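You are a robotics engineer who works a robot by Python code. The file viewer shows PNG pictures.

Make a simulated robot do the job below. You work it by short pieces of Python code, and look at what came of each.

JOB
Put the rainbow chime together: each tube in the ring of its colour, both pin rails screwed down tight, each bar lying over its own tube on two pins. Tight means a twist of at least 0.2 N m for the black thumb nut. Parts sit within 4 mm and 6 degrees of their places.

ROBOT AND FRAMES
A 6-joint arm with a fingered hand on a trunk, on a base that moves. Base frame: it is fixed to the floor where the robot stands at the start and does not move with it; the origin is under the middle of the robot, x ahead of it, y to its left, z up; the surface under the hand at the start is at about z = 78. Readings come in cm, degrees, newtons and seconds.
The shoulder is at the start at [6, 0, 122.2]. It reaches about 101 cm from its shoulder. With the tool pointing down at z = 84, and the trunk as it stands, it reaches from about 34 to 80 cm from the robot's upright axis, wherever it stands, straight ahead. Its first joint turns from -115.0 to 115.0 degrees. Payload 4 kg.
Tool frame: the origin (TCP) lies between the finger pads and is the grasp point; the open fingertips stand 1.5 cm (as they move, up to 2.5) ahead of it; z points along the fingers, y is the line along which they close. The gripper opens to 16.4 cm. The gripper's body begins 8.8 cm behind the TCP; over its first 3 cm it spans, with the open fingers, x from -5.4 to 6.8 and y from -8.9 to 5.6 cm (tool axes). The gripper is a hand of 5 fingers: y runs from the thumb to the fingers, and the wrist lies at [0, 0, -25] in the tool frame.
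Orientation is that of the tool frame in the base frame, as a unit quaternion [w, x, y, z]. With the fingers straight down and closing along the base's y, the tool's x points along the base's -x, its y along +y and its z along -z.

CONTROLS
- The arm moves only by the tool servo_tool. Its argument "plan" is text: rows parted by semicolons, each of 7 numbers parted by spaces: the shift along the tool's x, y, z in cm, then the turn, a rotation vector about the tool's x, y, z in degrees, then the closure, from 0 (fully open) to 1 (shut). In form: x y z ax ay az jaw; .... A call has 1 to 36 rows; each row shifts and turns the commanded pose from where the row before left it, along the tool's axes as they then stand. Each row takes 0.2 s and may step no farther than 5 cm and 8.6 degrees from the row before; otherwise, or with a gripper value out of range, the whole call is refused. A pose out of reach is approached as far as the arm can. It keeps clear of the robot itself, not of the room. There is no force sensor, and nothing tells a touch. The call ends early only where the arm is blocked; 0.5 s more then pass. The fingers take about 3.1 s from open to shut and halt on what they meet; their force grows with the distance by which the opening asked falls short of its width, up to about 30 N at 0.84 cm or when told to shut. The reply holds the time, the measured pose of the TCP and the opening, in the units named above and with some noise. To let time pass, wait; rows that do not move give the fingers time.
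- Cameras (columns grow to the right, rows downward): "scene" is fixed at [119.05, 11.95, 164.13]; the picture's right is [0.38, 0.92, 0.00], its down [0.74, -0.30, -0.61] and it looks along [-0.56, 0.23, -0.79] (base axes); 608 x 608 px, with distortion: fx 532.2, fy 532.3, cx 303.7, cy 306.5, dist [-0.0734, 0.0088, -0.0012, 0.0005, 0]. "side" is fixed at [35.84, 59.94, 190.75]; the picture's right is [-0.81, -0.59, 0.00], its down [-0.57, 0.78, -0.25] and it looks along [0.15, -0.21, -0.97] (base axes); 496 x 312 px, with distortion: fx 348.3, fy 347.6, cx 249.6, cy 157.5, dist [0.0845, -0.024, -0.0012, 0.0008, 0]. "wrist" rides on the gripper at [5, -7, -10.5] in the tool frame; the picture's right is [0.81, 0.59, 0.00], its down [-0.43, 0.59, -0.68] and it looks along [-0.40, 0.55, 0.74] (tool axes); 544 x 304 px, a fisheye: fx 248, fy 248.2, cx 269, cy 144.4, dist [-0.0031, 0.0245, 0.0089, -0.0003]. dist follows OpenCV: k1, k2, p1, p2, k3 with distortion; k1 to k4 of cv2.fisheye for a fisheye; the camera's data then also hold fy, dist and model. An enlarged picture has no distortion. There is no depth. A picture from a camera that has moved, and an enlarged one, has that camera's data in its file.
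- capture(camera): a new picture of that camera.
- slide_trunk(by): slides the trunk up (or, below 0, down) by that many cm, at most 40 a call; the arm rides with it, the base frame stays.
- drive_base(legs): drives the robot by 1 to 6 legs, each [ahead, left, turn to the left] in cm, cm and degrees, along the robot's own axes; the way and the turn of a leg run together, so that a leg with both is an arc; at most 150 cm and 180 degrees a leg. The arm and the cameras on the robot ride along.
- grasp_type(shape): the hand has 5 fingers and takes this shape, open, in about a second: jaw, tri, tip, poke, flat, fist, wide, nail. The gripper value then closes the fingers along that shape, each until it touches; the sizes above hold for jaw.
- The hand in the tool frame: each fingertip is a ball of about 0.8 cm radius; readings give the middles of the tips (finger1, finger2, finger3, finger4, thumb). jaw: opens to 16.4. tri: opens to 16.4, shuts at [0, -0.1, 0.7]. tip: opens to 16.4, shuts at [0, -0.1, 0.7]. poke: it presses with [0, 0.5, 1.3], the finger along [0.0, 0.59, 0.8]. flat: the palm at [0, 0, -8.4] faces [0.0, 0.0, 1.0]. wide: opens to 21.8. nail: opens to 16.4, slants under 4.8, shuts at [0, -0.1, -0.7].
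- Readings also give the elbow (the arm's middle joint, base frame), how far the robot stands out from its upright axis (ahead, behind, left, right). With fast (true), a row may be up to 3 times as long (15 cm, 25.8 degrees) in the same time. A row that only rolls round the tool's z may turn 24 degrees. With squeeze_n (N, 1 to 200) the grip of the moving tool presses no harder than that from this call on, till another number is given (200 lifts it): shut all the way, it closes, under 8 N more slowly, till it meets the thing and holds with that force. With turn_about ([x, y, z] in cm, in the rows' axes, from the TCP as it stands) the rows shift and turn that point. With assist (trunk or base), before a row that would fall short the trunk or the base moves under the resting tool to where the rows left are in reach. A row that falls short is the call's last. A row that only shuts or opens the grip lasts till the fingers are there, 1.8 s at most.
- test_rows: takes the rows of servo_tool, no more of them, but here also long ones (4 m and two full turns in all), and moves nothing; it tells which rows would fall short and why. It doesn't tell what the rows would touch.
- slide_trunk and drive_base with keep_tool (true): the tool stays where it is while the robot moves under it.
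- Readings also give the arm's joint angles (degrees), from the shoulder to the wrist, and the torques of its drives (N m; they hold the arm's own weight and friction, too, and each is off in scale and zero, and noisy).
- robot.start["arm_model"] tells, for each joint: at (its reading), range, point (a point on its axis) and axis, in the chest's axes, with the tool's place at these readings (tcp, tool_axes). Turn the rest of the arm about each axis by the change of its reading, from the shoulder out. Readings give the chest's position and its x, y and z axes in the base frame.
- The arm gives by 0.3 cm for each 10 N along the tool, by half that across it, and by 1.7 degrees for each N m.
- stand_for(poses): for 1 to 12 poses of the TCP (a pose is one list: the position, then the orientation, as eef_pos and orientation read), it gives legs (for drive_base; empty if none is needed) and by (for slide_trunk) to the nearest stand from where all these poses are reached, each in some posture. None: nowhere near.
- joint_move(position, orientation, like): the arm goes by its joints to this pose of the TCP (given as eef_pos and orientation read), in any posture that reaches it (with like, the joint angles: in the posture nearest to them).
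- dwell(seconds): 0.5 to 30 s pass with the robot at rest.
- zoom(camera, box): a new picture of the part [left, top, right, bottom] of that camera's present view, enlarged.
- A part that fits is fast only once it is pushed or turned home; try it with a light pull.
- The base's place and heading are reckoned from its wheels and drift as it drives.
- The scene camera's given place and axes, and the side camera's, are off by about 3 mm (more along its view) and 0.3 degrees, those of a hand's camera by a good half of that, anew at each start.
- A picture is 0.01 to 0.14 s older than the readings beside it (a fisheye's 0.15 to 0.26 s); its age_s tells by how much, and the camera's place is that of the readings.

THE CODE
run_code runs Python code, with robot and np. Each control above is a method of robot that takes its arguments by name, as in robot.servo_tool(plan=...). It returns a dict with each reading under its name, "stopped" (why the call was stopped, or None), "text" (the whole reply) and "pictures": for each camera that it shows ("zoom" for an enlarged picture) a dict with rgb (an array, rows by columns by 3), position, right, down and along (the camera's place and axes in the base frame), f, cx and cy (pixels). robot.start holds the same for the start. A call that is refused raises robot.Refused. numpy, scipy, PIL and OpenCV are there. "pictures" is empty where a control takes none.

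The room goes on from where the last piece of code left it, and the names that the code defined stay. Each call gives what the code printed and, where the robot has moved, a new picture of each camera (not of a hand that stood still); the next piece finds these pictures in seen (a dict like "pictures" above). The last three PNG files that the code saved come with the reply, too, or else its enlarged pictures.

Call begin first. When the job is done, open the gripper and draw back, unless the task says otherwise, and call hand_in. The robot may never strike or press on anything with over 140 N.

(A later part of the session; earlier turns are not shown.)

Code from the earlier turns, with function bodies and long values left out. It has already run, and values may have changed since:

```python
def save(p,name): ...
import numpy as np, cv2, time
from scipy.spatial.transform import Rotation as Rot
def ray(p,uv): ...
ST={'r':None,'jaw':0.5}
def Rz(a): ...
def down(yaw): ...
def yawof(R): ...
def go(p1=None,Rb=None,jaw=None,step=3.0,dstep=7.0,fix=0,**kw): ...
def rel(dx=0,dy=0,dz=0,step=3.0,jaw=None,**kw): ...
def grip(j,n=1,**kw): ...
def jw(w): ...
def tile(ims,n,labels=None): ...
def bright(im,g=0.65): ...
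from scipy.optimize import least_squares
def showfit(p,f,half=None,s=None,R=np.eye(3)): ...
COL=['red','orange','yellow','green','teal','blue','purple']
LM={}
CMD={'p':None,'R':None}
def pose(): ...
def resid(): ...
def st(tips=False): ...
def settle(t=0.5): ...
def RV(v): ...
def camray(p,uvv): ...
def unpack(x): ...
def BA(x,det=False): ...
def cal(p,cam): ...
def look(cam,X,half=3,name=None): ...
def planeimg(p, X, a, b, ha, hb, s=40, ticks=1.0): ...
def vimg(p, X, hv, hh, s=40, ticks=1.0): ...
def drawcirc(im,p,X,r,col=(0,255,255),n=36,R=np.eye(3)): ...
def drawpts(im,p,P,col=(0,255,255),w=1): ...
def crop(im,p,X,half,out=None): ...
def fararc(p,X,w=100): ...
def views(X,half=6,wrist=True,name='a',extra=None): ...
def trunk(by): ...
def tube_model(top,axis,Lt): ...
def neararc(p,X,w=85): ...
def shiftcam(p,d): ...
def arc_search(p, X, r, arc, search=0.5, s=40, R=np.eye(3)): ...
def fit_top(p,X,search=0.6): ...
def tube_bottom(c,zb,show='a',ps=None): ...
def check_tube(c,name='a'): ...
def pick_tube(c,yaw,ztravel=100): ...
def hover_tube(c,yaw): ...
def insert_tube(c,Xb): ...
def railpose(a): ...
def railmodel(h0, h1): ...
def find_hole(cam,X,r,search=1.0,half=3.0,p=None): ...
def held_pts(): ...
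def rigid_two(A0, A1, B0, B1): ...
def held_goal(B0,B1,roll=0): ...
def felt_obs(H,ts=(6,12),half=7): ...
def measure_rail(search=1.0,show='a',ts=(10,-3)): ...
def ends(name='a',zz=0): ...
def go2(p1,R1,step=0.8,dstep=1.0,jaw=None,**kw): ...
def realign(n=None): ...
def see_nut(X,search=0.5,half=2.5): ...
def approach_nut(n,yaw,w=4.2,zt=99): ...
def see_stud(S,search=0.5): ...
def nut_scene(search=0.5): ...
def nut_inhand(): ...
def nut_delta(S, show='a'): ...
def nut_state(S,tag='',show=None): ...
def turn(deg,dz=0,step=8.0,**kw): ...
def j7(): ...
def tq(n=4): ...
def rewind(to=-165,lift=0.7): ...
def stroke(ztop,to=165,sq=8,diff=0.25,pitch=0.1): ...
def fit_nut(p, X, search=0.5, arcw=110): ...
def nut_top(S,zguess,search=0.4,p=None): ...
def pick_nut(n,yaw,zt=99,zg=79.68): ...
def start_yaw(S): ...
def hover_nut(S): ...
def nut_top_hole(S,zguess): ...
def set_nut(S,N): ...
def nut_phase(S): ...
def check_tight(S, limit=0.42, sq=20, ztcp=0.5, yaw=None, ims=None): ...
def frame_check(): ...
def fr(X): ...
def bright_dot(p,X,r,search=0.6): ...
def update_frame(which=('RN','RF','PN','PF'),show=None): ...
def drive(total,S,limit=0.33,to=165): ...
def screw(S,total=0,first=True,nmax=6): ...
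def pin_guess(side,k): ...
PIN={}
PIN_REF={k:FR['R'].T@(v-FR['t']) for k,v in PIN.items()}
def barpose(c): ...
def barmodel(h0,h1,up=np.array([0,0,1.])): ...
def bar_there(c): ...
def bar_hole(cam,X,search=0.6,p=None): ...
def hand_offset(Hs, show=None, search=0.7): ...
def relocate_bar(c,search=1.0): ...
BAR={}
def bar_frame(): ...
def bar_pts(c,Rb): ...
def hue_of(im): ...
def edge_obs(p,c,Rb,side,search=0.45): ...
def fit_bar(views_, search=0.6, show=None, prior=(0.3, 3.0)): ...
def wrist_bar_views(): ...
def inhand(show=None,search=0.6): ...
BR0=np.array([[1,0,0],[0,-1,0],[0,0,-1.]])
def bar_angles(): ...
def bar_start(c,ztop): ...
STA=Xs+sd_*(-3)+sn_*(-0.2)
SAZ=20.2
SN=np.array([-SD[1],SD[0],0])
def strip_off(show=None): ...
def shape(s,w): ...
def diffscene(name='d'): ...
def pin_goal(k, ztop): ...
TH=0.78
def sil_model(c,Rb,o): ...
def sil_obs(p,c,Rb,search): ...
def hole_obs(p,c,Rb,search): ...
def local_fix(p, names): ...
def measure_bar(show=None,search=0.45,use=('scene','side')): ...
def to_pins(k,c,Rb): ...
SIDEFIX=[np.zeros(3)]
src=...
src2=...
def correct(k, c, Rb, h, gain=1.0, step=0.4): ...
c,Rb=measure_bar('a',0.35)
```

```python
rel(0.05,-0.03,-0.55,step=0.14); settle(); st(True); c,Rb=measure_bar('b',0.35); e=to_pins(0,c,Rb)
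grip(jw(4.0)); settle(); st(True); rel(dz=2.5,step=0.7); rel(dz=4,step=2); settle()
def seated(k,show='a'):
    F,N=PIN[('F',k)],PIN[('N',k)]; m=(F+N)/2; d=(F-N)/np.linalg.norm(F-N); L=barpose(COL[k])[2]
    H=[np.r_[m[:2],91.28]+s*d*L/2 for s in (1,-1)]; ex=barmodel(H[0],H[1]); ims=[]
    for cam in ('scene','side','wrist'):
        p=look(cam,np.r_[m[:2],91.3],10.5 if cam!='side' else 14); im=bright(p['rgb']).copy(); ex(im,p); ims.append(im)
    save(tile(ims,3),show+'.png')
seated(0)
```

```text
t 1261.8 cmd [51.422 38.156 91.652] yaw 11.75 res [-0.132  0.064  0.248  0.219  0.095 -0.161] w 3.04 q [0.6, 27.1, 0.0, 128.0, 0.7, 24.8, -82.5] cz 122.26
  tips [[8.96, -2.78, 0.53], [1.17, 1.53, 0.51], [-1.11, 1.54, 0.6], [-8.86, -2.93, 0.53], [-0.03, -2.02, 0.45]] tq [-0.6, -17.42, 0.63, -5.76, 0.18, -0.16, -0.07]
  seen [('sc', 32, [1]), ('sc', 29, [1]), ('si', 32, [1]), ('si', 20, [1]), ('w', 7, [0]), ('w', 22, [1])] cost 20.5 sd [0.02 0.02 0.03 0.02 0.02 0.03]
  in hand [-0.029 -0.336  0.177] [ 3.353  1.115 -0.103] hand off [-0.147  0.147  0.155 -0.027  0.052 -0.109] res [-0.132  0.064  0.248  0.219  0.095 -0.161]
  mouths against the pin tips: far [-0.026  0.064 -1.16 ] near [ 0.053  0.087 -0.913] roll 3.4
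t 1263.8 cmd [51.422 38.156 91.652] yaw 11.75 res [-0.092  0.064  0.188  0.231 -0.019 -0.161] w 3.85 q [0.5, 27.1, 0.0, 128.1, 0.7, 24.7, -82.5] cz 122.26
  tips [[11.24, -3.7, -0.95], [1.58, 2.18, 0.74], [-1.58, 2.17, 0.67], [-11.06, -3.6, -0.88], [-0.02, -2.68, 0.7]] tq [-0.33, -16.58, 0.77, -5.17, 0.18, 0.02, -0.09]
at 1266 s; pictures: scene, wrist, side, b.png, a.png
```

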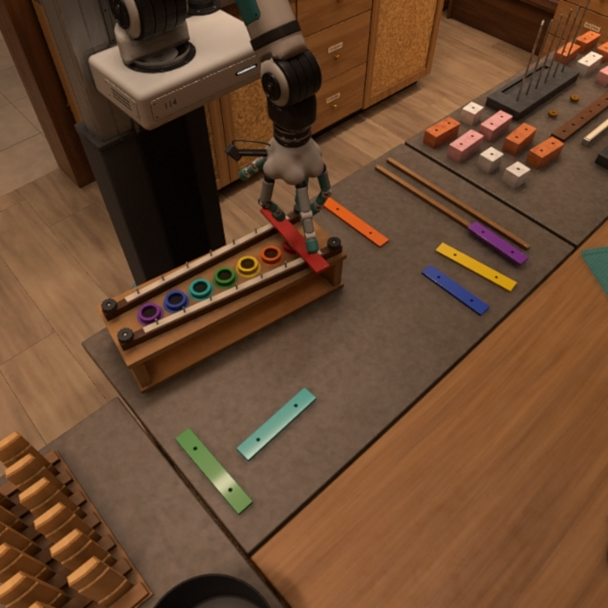

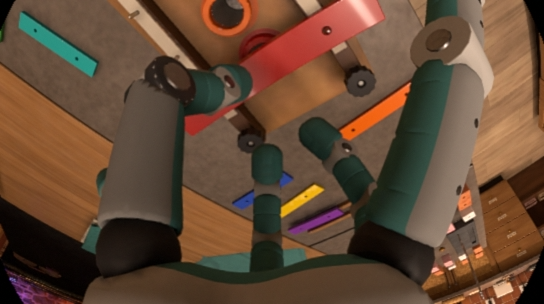

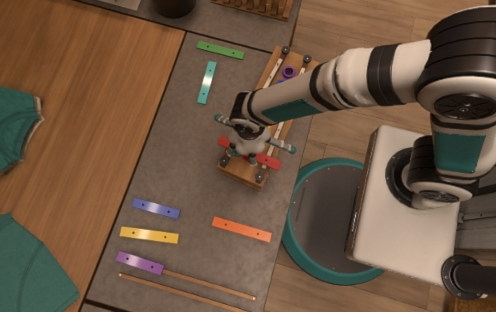

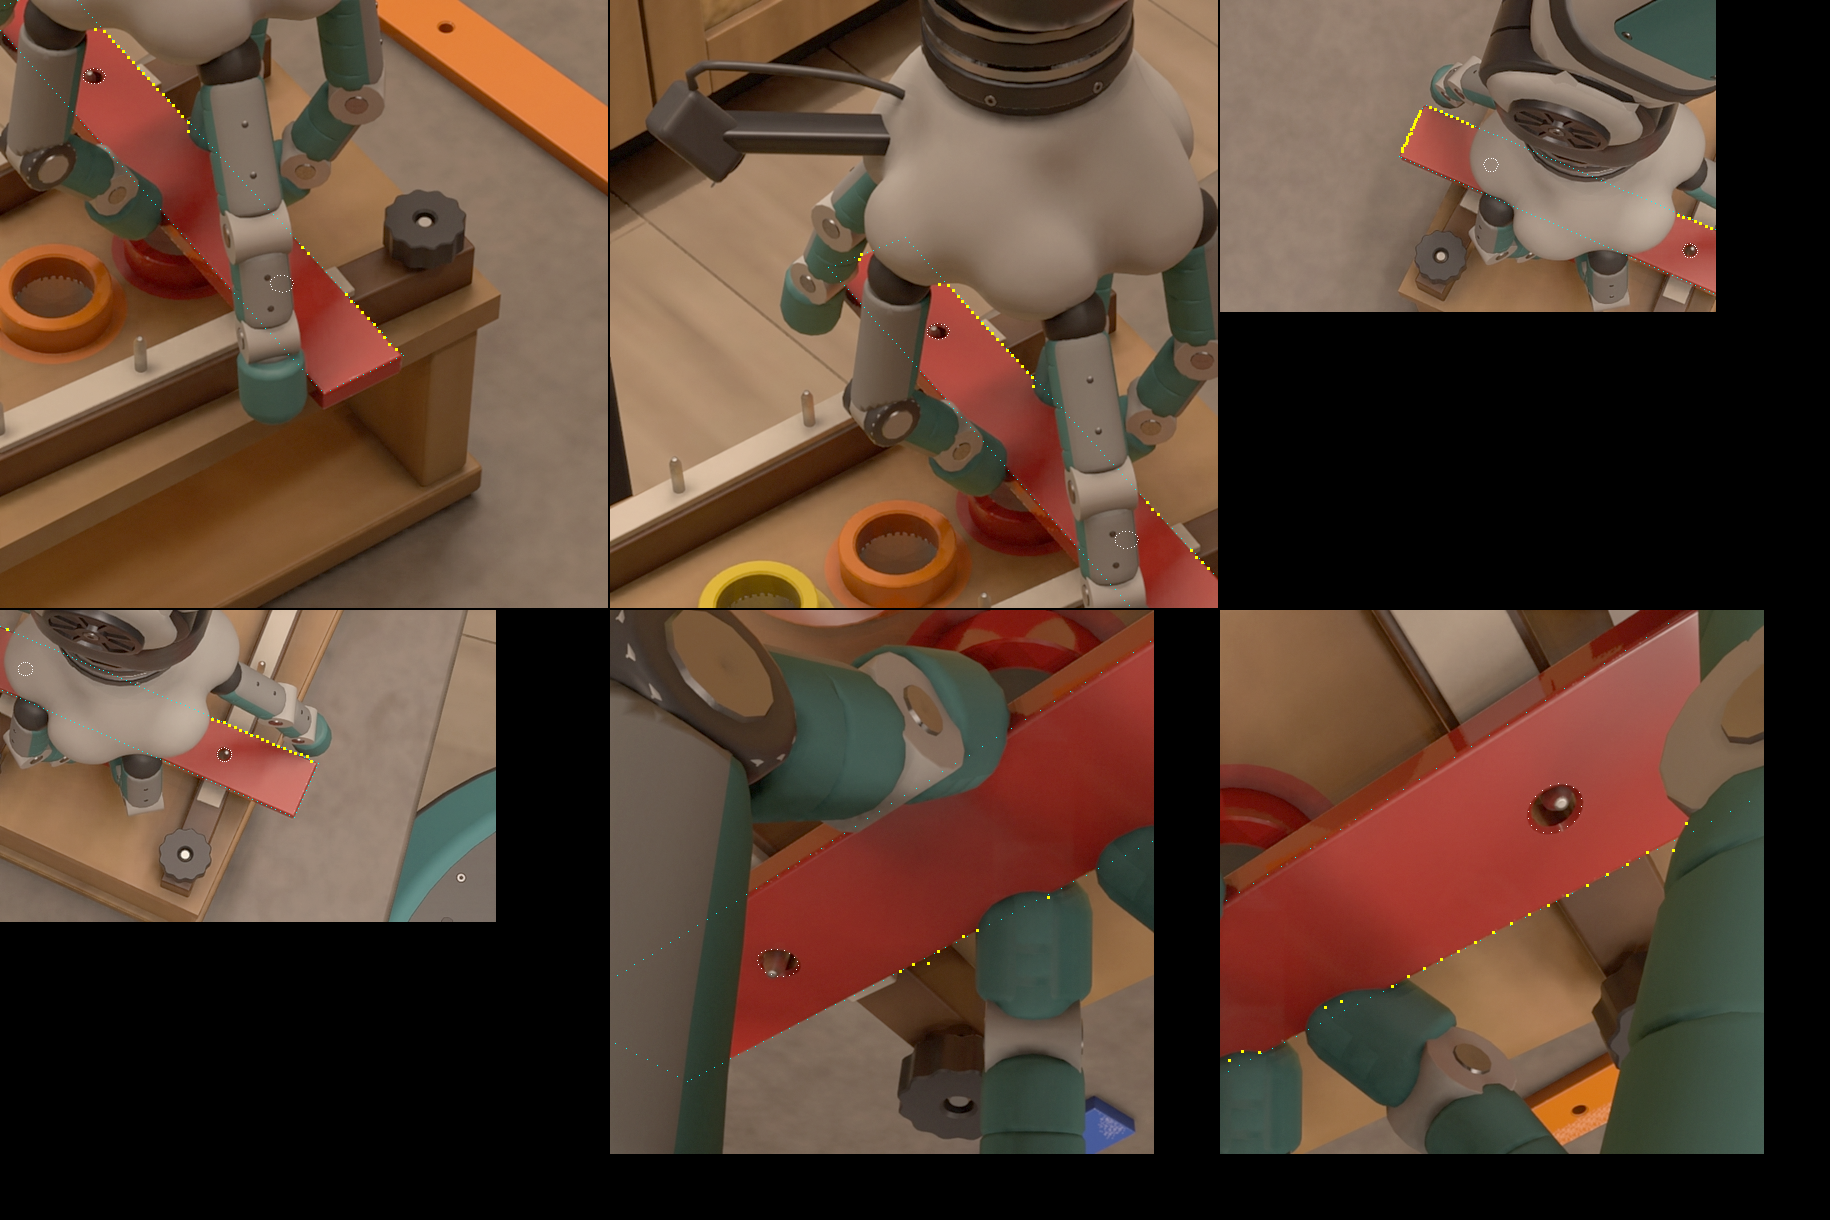

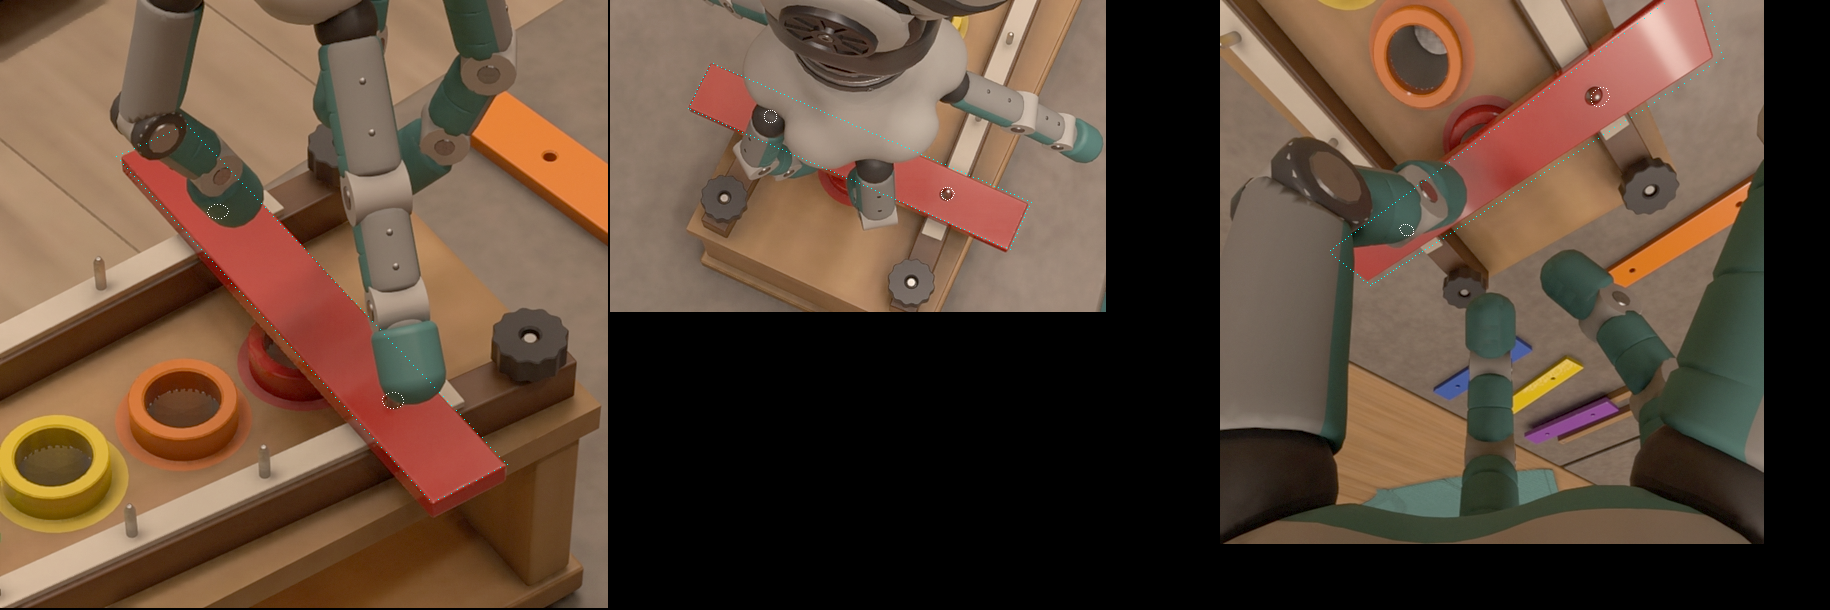

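```python
src3='''
def near_yaw(az,ref): return ref+(az-ref+90)%180-90
def offset3(Hs,search=0.5):
    # the hand's true place against the commanded one from the two holes, without a pull to zero in height
    fs=[bar_hole('wrist',h,search) for h in Hs]; p0=CMD['p']; good=[(h,f) for h,f in zip(Hs,fs) if f['score']>0.12 and f['inl']>0.25]
    def res(x):
        out=[]
        for h,f in good:
            Rr=Rz(x[3]); out+=list(np.cross(h-(p0+x[:3]+Rr@(f['p']['position']-p0)),Rr@ray(f['p'],f['uv']))/0.03)
        return out+list(x[:2]/0.6)+[x[2]/0.5,x[3]/0.6]
    s=least_squares(res,np.zeros(4)); return s.x,len(good),fs
def approach_bar(c,yawref,zt=97):
    C,az,L=barpose(c); yaw=near_yaw(az,yawref); R=down(yaw); Hs=[LM['bar_%s%d'%(c,i)][0] for i in (0,1)]
    t=C+R@np.array([0,0.28,0]); p0=CMD['p']
    if p0[2]<zt: go([p0[0],p0[1],zt])
    go([t[0],t[1],zt],yaw); go([t[0],t[1],C[2]+3.0],step=2); settle()
    x,n,fs=offset3(Hs,0.7); print('  above',c,'offset',x,n,'res',resid())
    save(tile([showfit(f['p'],f,1.2,120) for f in fs],2),'h.png')
    if n<2 or np.linalg.norm(x[:2])>0.6: raise RuntimeError('bar not where expected')
    return t-np.r_[x[:2],0],yaw-0.6*x[3],x,Hs
def touch_down(t,yaw,Hs,z0=78.6,zmin=77.75):
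    go([t[0],t[1],z0+0.8],yaw,step=0.8); go([t[0],t[1],z0],yaw,step=0.3); base=None; zs=[]
    while True:
        T=tq(2); x,n,fs=offset3(Hs); z=CMD['p'][2]; zs.append((z,z+x[2],T[1])); print('   cmd %.2f true %.2f'%(z,z+x[2]),x[:2],n,'j2 %.2f'%T[1],'res z %.2f'%resid()[2])
        if base is None: base=T[1]
        elif T[1]-base>0.9: return x
        else: base=min(base,T[1]) if len(zs)==2 else base
        if z-0.12<zmin: return x
        rel(dz=-0.12)
'''
open('/workdir/runs/start0/lib30.py','w').write(src3); exec(src3)
go([45,50,102]); shape('nail',4.4); print(bar_there('orange'))
t,yaw,x,Hs=approach_bar('orange',20,100); x=touch_down(t,yaw,Hs); st(True)
```

```text
[[-0.005 -0.016  0.   ]
 [ 0.001 -0.011  0.   ]]
  above orange offset [ 0.057 -0.056  0.089 -0.532] 2 res [ 0.035  0.144 -0.018 -0.173  0.318 -0.474]
   cmd 78.60 true 78.94 [-0.079  0.06 ] 2 j2 -19.95 res z 0.24
   cmd 78.48 true 78.74 [-0.07   0.072] 2 j2 -19.89 res z 0.03
   cmd 78.36 true 78.65 [0.036 0.046] 2 j2 -19.96 res z 0.05
   cmd 78.24 true 78.45 [ 0.01 -0.03] 2 j2 -20.12 res z 0.04
   cmd 78.12 true 78.36 [-0.074  0.02 ] 2 j2 -20.20 res z 0.19
   cmd 78.00 true 78.26 [-0.06   0.034] 2 j2 -20.26 res z 0.13
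   cmd 77.88 true 78.17 [-0.049  0.05 ] 2 j2 -19.98 res z 0.20
   cmd 77.76 true 78.06 [-0.015  0.066] 2 j2 -18.70 res z 0.13
t 1290.0 cmd [40.448 57.142 77.76 ] yaw 20.49 res [-0.018  0.248  0.13   0.092  0.133 -0.454] w 4.37 q [-30.2, 50.5, 0.0, 117.2, 0.8, 12.1, -60.6] cz 122.29
  tips [[11.28, -3.67, -1.09], [1.67, 2.37, -0.76], [-1.73, 2.41, -0.78], [-11.28, -3.68, -1.22], [0.0, -3.08, -0.84]] tq [0.11, -18.56, 0.33, -3.1, 0.2, 0.0, 0.0]
at 1290 s; pictures: scene, wrist, side, h.png
```

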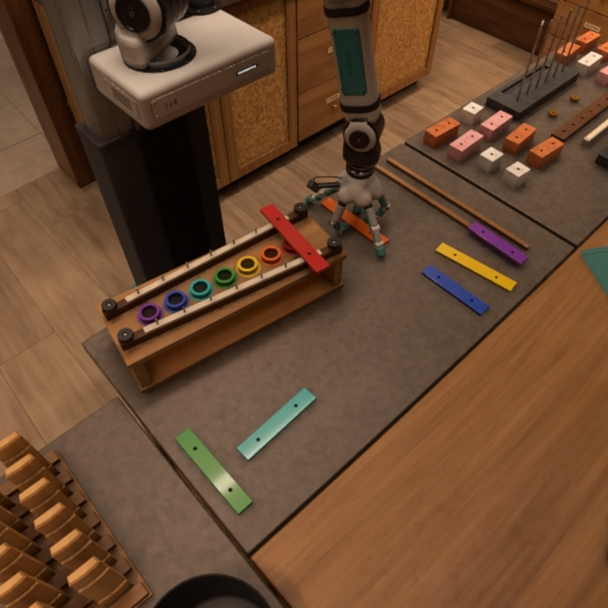

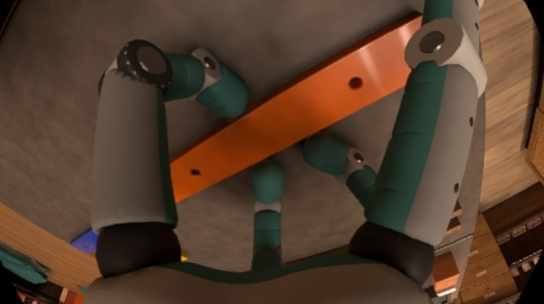

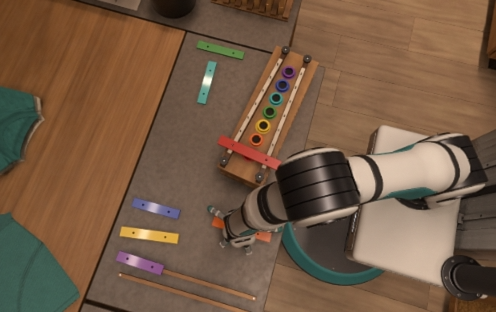

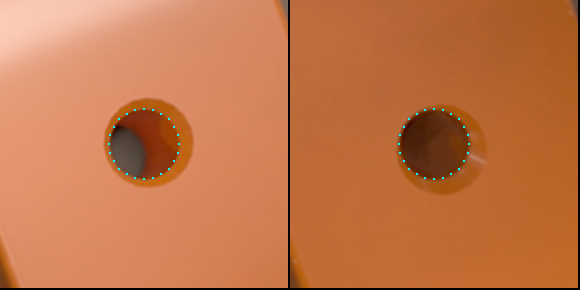

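```python
src4='''
def pinch_low(c):
    bar_start(c,-0.75); BAR['c'][1]=-0.3; inhand()
    grip(1.0,2,squeeze_n=8)
    for i in range(5):
        settle(0.6)
        if ST['r']['gripper_width']<3.17: break
    st(True)
    if not 2.9<ST['r']['gripper_width']<3.25: raise RuntimeError('odd width')
    rel(dz=1.6,step=0.8); settle(0.6); BAR['c'][2]=-0.7; inhand('a'); a=bar_angles()
    if BAR['c'][2]>-0.35 or np.abs(a).max()>9: raise RuntimeError('poor hold')
def to_strip(via=()):
    for q,y in via:
        go(q,y,step=2,dstep=4); settle(); inhand(); a=bar_angles()
        if BAR['c'][2]>-0.3 or np.abs(a).max()>11: raise RuntimeError('poor hold')
    yaw=near_yaw(SAZ,yawof(CMD['R'])); R=down(yaw); tgt=STA-R@BAR['c']-np.array([0.05,0.15,0]); tgt[2]=81.9
    if CMD['p'][2]<81.9: go([CMD['p'][0],CMD['p'][1],81.9],step=0.8)
    go(tgt,yaw,step=2,dstep=4); settle(); inhand(); c,Rb=bar_frame(); e=(c+np.array([0.05,0.15,0])-STA)@SN
    zc=80.13+BAR['c'][2]+0.03
    go([CMD['p'][0]-e*SN[0],CMD['p'][1]-e*SN[1],zc+0.9],step=0.5); go([CMD['p'][0],CMD['p'][1],zc],step=0.2); settle(); inhand(); st(True)
    grip(jw(4.4)); settle(); inhand(); c,Rb=bar_frame(); Hs=[np.r_[h[:2],80.08]+[0.05,0.15,0] for h in bar_pts(c,Rb)]
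    rel(dz=2,step=0.8); rel(dz=5,step=2); shape('tip',4.6); return Hs
def regrip(c,Hs):
    fs=[bar_hole('scene',h,0.7) for h in Hs]; print('  on the strip',[(f['X']-h,round(f['score'],2)) for f,h in zip(fs,Hs)])
    if min(f['score'] for f in fs)<0.15 or abs(np.linalg.norm(fs[0]['X']-fs[1]['X'])-BAR['L'])>0.12:
        save(tile([showfit(f['p'],f,1.2,120) for f in fs],2),'h.png'); raise RuntimeError('holes not seen')
    for i in (0,1): LM['bar_%s%d'%(c,i)]=(fs[i]['X'].copy(),0.29)
    pinch_deep(c)
def pinch_deep(c,yawref=20):
    C,az,L=barpose(c); yaw=near_yaw(az,yawref); R=down(yaw); Hs=[LM['bar_%s%d'%(c,i)][0] for i in (0,1)]; t=C+R@np.array([0,0.3,0])
    print('  off the strip line %.2f'%((C-STA)@SN),'yaw %.1f'%yaw)
    go([t[0],t[1]-0.12,CMD['p'][2]],yaw); go([t[0],t[1]-0.12,C[2]+2.9],step=1.2); settle()
    x,n,fs=offset3(Hs,0.7); print('  offset',x,n)
    if n<2 or np.linalg.norm(x[:2])>0.6: save(tile([showfit(f['p'],f,1.2,120) for f in fs],2),'h.png'); raise RuntimeError('bar not where expected')
    go([t[0]-x[0],t[1]-x[1],C[2]+0.9],yaw-0.6*x[3],step=0.6); settle(); x,n,fs=offset3(Hs,0.7); print('  offset',x,n)
    go([t[0]-x[0],t[1]-x[1],C[2]+0.3-np.clip(x[2],-0.3,0.35)],step=0.3); settle()
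    L0=BAR.get('L') if BAR.get('name')==c else L
    bar_start(c,0.25); BAR['L']=L0; BAR['c'][1]=-0.33; inhand()
    grip(1.0,2,squeeze_n=10); settle(2); st(True)
    if not 2.9<ST['r']['gripper_width']<3.25: raise RuntimeError('odd width')
    rel(dz=1.6,step=0.8); settle(1); inhand('a'); a=bar_angles()
    if not -0.15<BAR['c'][2]<0.5 or np.abs(a).max()>6: raise RuntimeError('poor hold')
'''
open('/workdir/runs/start0/lib31.py','w').write(src4); exec(src4)
pinch_low('orange'); st(True)
```

```text
hue [0.936 0.351 0.04 ]
  in hand [-0.033 -0.389 -0.834] turn [ 0.865 -0.383  0.27 ] [(0, 'w'), (1, 'w')] 53 sd [0.042 0.083 0.129 1.716 1.085 1.078] cost 0.5
t 1293.9 cmd [40.448 57.142 77.76 ] yaw 20.49 res [-0.058  0.008  0.39  -0.225 -0.041 -0.341] w 3.17 q [-30.3, 50.4, 0.0, 117.3, -0.8, 12.5, -58.9] cz 122.29
  tips [[10.55, -3.46, -0.5], [1.28, 1.93, -0.79], [-1.33, 1.87, -0.78], [-10.68, -3.45, -0.45], [0.0, -2.43, -0.87]] tq [-0.52, -18.06, 0.34, -3.24, 0.29, -0.43, -0.06]
  in hand [-0.034 -0.346 -0.779] turn [2.553 0.703 0.178] [(0, 'w'), (1, 'w')] 49 sd [0.043 0.091 0.146 1.986 1.112 1.183] cost 2.4
t 1295.3 cmd [40.448 57.142 79.36 ] yaw 20.49 res [ 0.002  0.018  0.     0.092  0.133 -0.454] w 3.16 q [-30.1, 48.1, 0.0, 118.5, 0.8, 13.3, -60.6] cz 122.29
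  tips [[9.2, -2.96, 0.38], [1.41, 1.9, -0.83], [-1.41, 1.92, -0.79], [-9.18, -2.97, 0.36], [0.0, -2.43, -0.87]] tq [-0.17, -19.95, 0.55, -3.84, 0.15, -0.04, -0.08]
at 1295 s; pictures: scene, wrist, side, a.png
```

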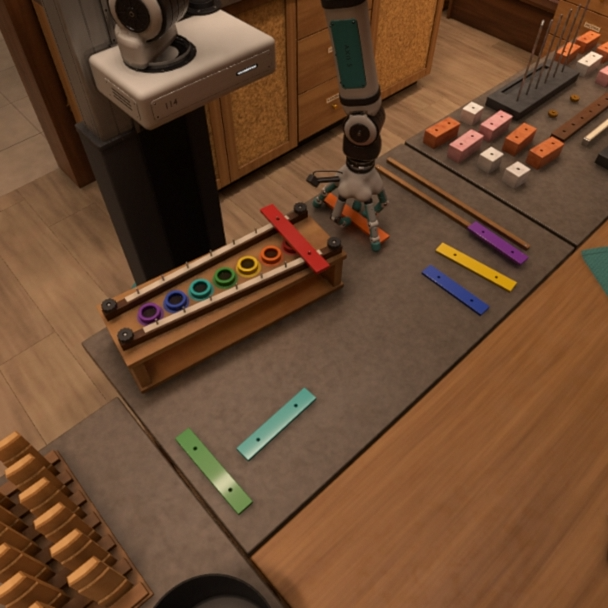

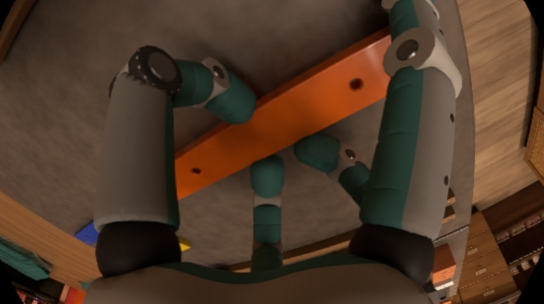

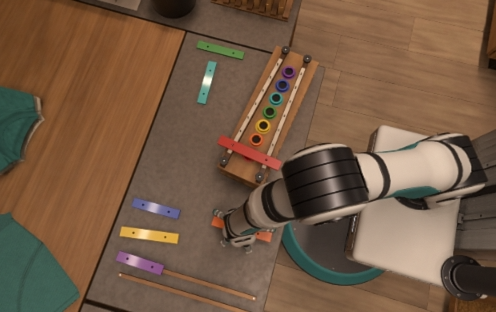

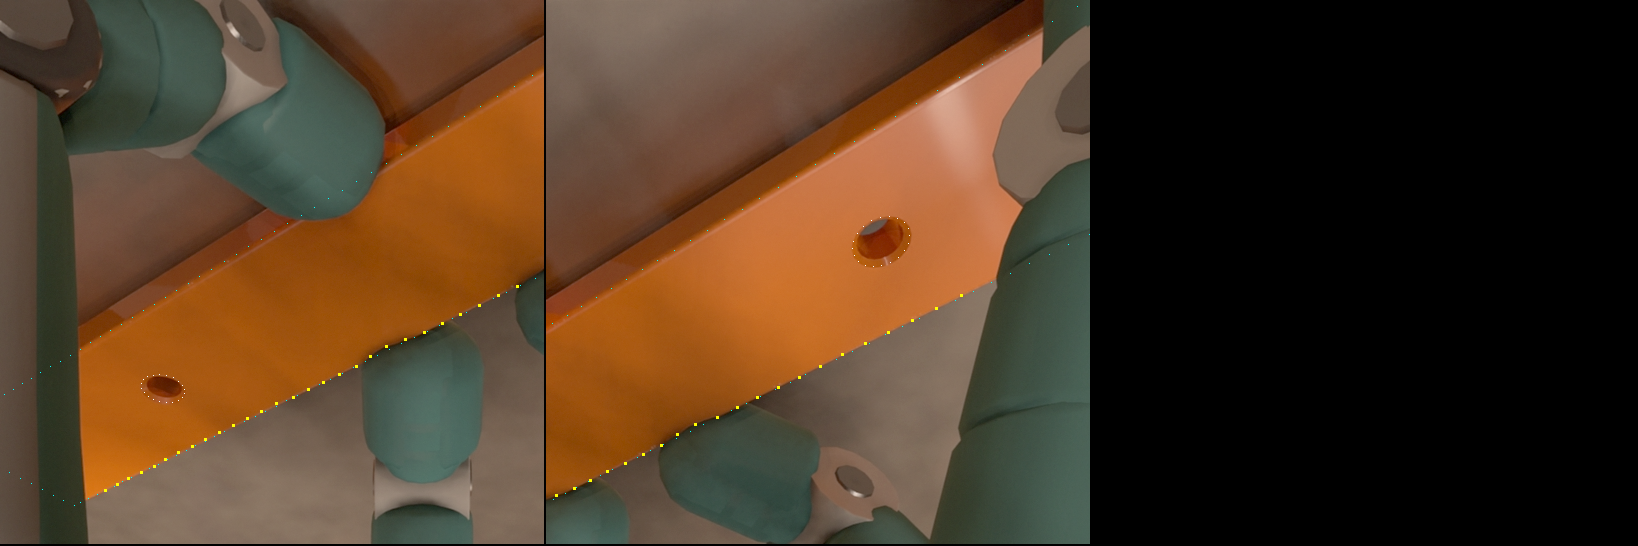

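```python
Hs=to_strip(); regrip('orange',Hs); st(True)
```

```text
in hand [-0.06  -0.449 -0.772] turn [ 3.856 -1.359  0.135] [(0, 'w'), (1, 'w')] 47 sd [0.044 0.084 0.132 1.6   1.212 1.12 ] cost 2.1
  in hand [-0.049 -0.359 -0.722] turn [ 4.75  -1.245 -0.085] [(0, 'w'), (1, 'w')] 50 sd [0.043 0.083 0.131 1.619 1.155 1.075] cost 2.8
t 1302.6 cmd [37.394 75.339 79.387] yaw 20.20 res [ 0.016  0.171  0.263  0.093  0.133 -0.164] w 3.13 q [-44.6, 58.2, 0.0, 91.3, 0.4, 30.3, -45.8] cz 122.39
  tips [[8.86, -2.98, 0.53], [1.51, 1.75, -0.76], [-1.37, 1.9, -0.78], [-8.89, -2.92, 0.55], [0.02, -2.36, -0.77]] tq [-0.33, -24.46, 0.26, -6.13, 0.18, -0.01, -0.05]
  in hand [-0.054 -0.383 -0.524] turn [ 2.039  0.64  -0.371] [(0, 'w'), (1, 'w')] 53 sd [0.045 0.099 0.165 2.164 1.248 1.21 ] cost 0.9
  on the strip [(array([ 0.041, -0.138,  0.   ]), 0.91), (array([-0.044, -0.021,  0.   ]), 1.1)]
  off the strip line -0.01 yaw 19.8
  offset [ 0.005 -0.055  0.279 -0.308] 2
  offset [ 0.002 -0.053  0.278 -0.533] 2
  hue [0.927 0.369 0.066]
  in hand [ 0.066 -0.358  0.27 ] turn [ 0.938 -0.199 -0.256] [(0, 'w'), (1, 'w')] 54 sd [0.041 0.076 0.131 1.755 1.136 1.003] cost 0.4
t 1319.9 cmd [37.523 75.403 80.102] yaw 19.98 res [ 0.017  0.167  0.218 -0.02   0.113 -0.399] w 3.02 q [-44.5, 57.4, 0.0, 91.5, 0.3, 31.0, -45.3] cz 122.39
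  tips [[9.53, -3.12, 0.33], [1.18, 1.69, 0.59], [-1.26, 1.61, 0.61], [-10.02, -3.24, 0.05], [0.03, -2.41, 0.57]] tq [-0.33, -24.06, 0.02, -5.59, 0.14, 0.08, -0.03]
  in hand [ 0.083 -0.47   0.285] turn [ 0.685 -0.812 -0.495] [(0, 'w'), (1, 'w')] 27 sd [0.042 0.076 0.134 1.774 1.274 0.988] cost 1.7
t 1321.7 cmd [37.523 75.403 81.702] yaw 19.98 res [-0.003  0.197  0.178 -0.02   0.113 -0.399] w 3.0 q [-44.6, 55.3, 0.0, 92.6, 0.3, 32.0, -45.2] cz 122.39
  tips [[9.53, -3.12, 0.33], [1.29, 1.58, 0.64], [-1.26, 1.61, 0.61], [-10.02, -3.24, 0.05], [-0.08, -2.5, 0.69]] tq [0.1, -24.36, 0.48, -6.42, 0.22, -0.02, -0.08]
at 1322 s; pictures: scene, wrist, side, a.png
```

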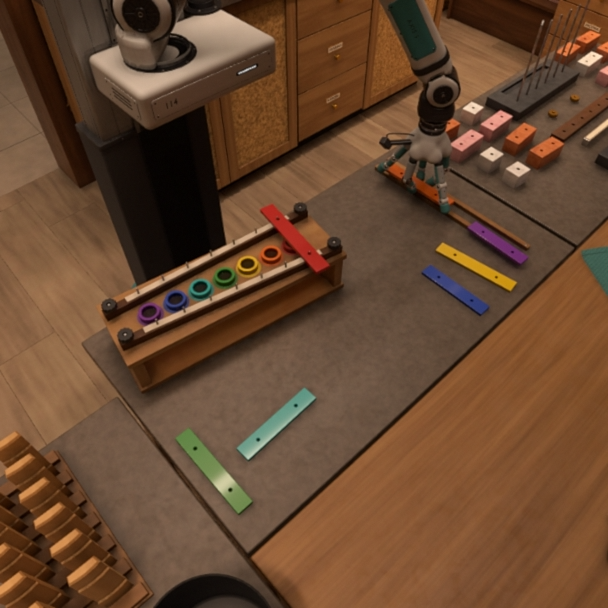

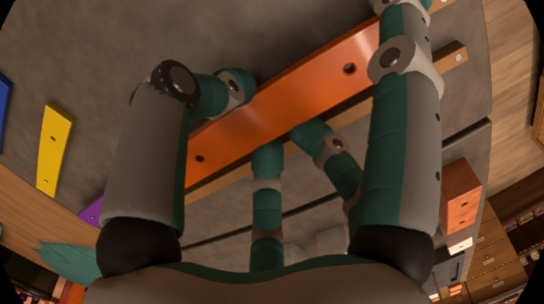

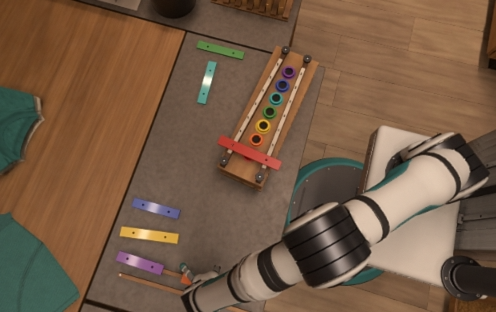

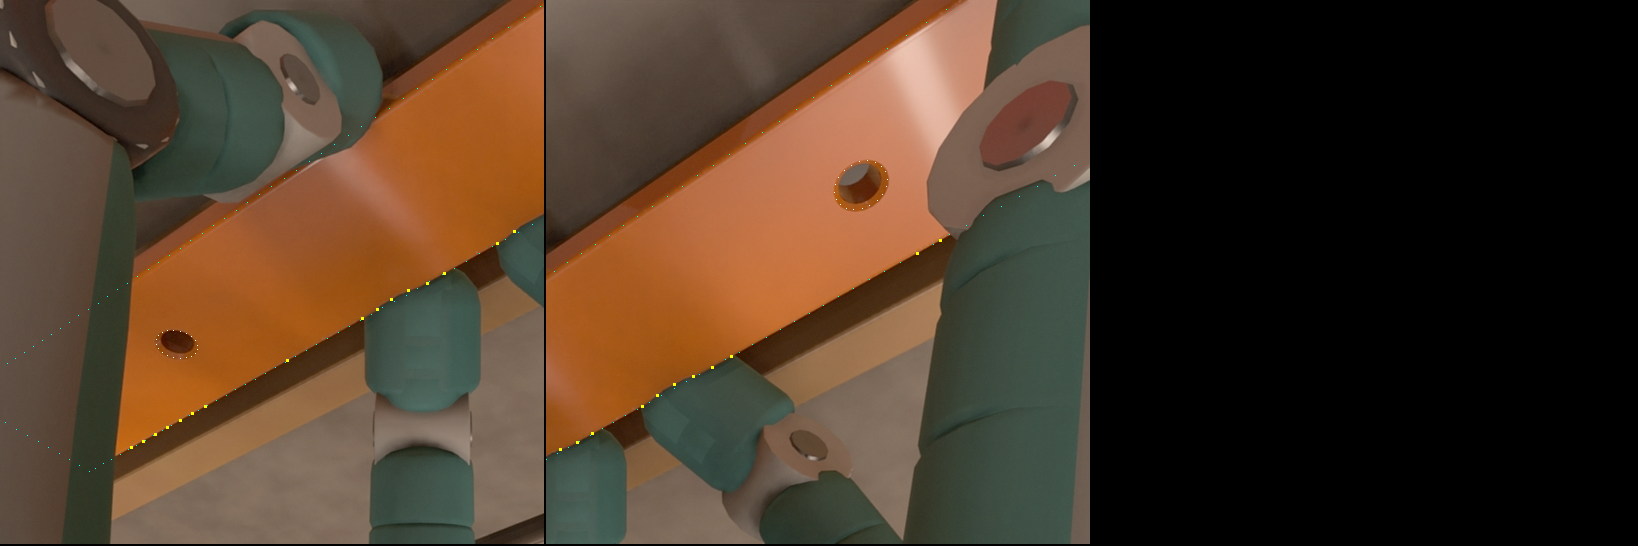

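```python
src5='''
def hover_bar(k):
    rel(dz=3,step=1.2); go([44,60,97],11.4,step=2.5); settle(); inhand(); update_frame()
    for q in PIN: PIN[q]=fr(PIN_REF[q])
    g,Rg=pin_goal(k,96.8); go2(g,Rg,step=2.5); g,Rg=pin_goal(k,93.9); go2(g,Rg,step=1); settle(); st(True)
    BAR['off']=np.r_[resid()[:3]*0.7]; c,Rb=measure_bar('b'); e=to_pins(k,c,Rb)
    correct(k,c,Rb,0.4); c,Rb=measure_bar('a',0.35); e=to_pins(k,c,Rb); return c,Rb
'''
open('/workdir/runs/start0/lib32.py','w').write(src5); exec(src5)
c,Rb=hover_bar(1)
```

```text
in hand [ 0.068 -0.486  0.293] turn [ 0.891  0.446 -0.734] [(0, 'w'), (1, 'w')] 48 sd [0.034 0.082 0.136 1.715 1.268 0.987] cost 2.7
   RN [ 0.003 -0.004]
   RF [0.008 0.012]
   PN [-0.006 -0.016]
   PF [0.003 0.001]
frame turned -0.59, middle moved [-0.123 -0.045 -0.   ] misfit 0.01428712844329283
t 1329.8 cmd [52.314 33.463 94.194] yaw 10.98 res [-0.054  0.077  0.216  0.056  0.111 -0.199] w 3.0 q [7.2, 22.5, 0.0, 129.6, 0.2, 27.5, -88.2] cz 122.32
  tips [[9.53, -3.12, 0.33], [1.34, 1.58, 0.67], [-1.31, 1.67, 0.66], [-10.02, -3.24, 0.05], [0.01, -2.44, 0.69]] tq [-0.05, -15.93, 0.35, -5.81, 0.19, -0.07, -0.02]
  seen [('sc', 29, [1]), ('sc', 32, [1]), ('si', 29, [1]), ('si', 17, [1]), ('w', 33, [0]), ('w', 24, [1])] cost 9.5 sd [0.01 0.02 0.03 0.01 0.01 0.02]
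  in hand [ 0.066 -0.472  0.271] [ 0.613 -0.36  -0.919] hand off [-0.132  0.156  0.176 -0.011  0.01  -0.089] res [-0.054  0.077  0.216  0.056  0.111 -0.199]
  mouths against the pin tips: far [-0.169  0.163  1.525] near [-0.074  0.164  1.373] roll 0.6
  seen [('sc', 39, [1]), ('sc', 35, [1]), ('si', 29, [1]), ('si', 19, [1]), ('w', 30, [0]), ('w', 17, [1])] cost 10.4 sd [0.01 0.02 0.03 0.01 0.01 0.02]
  in hand [ 0.066 -0.471  0.274] [ 1.14  -0.415 -0.954] hand off [-0.183  0.174  0.196 -0.012  0.01  -0.041] res [-0.05   0.117  0.206 -0.087  0.11  -0.098]
  mouths against the pin tips: far [-0.095  0.01   0.425] near [-0.002  0.014  0.409] roll 1.2
at 1331 s; pictures: scene, wrist, side, b.png, a.png
```

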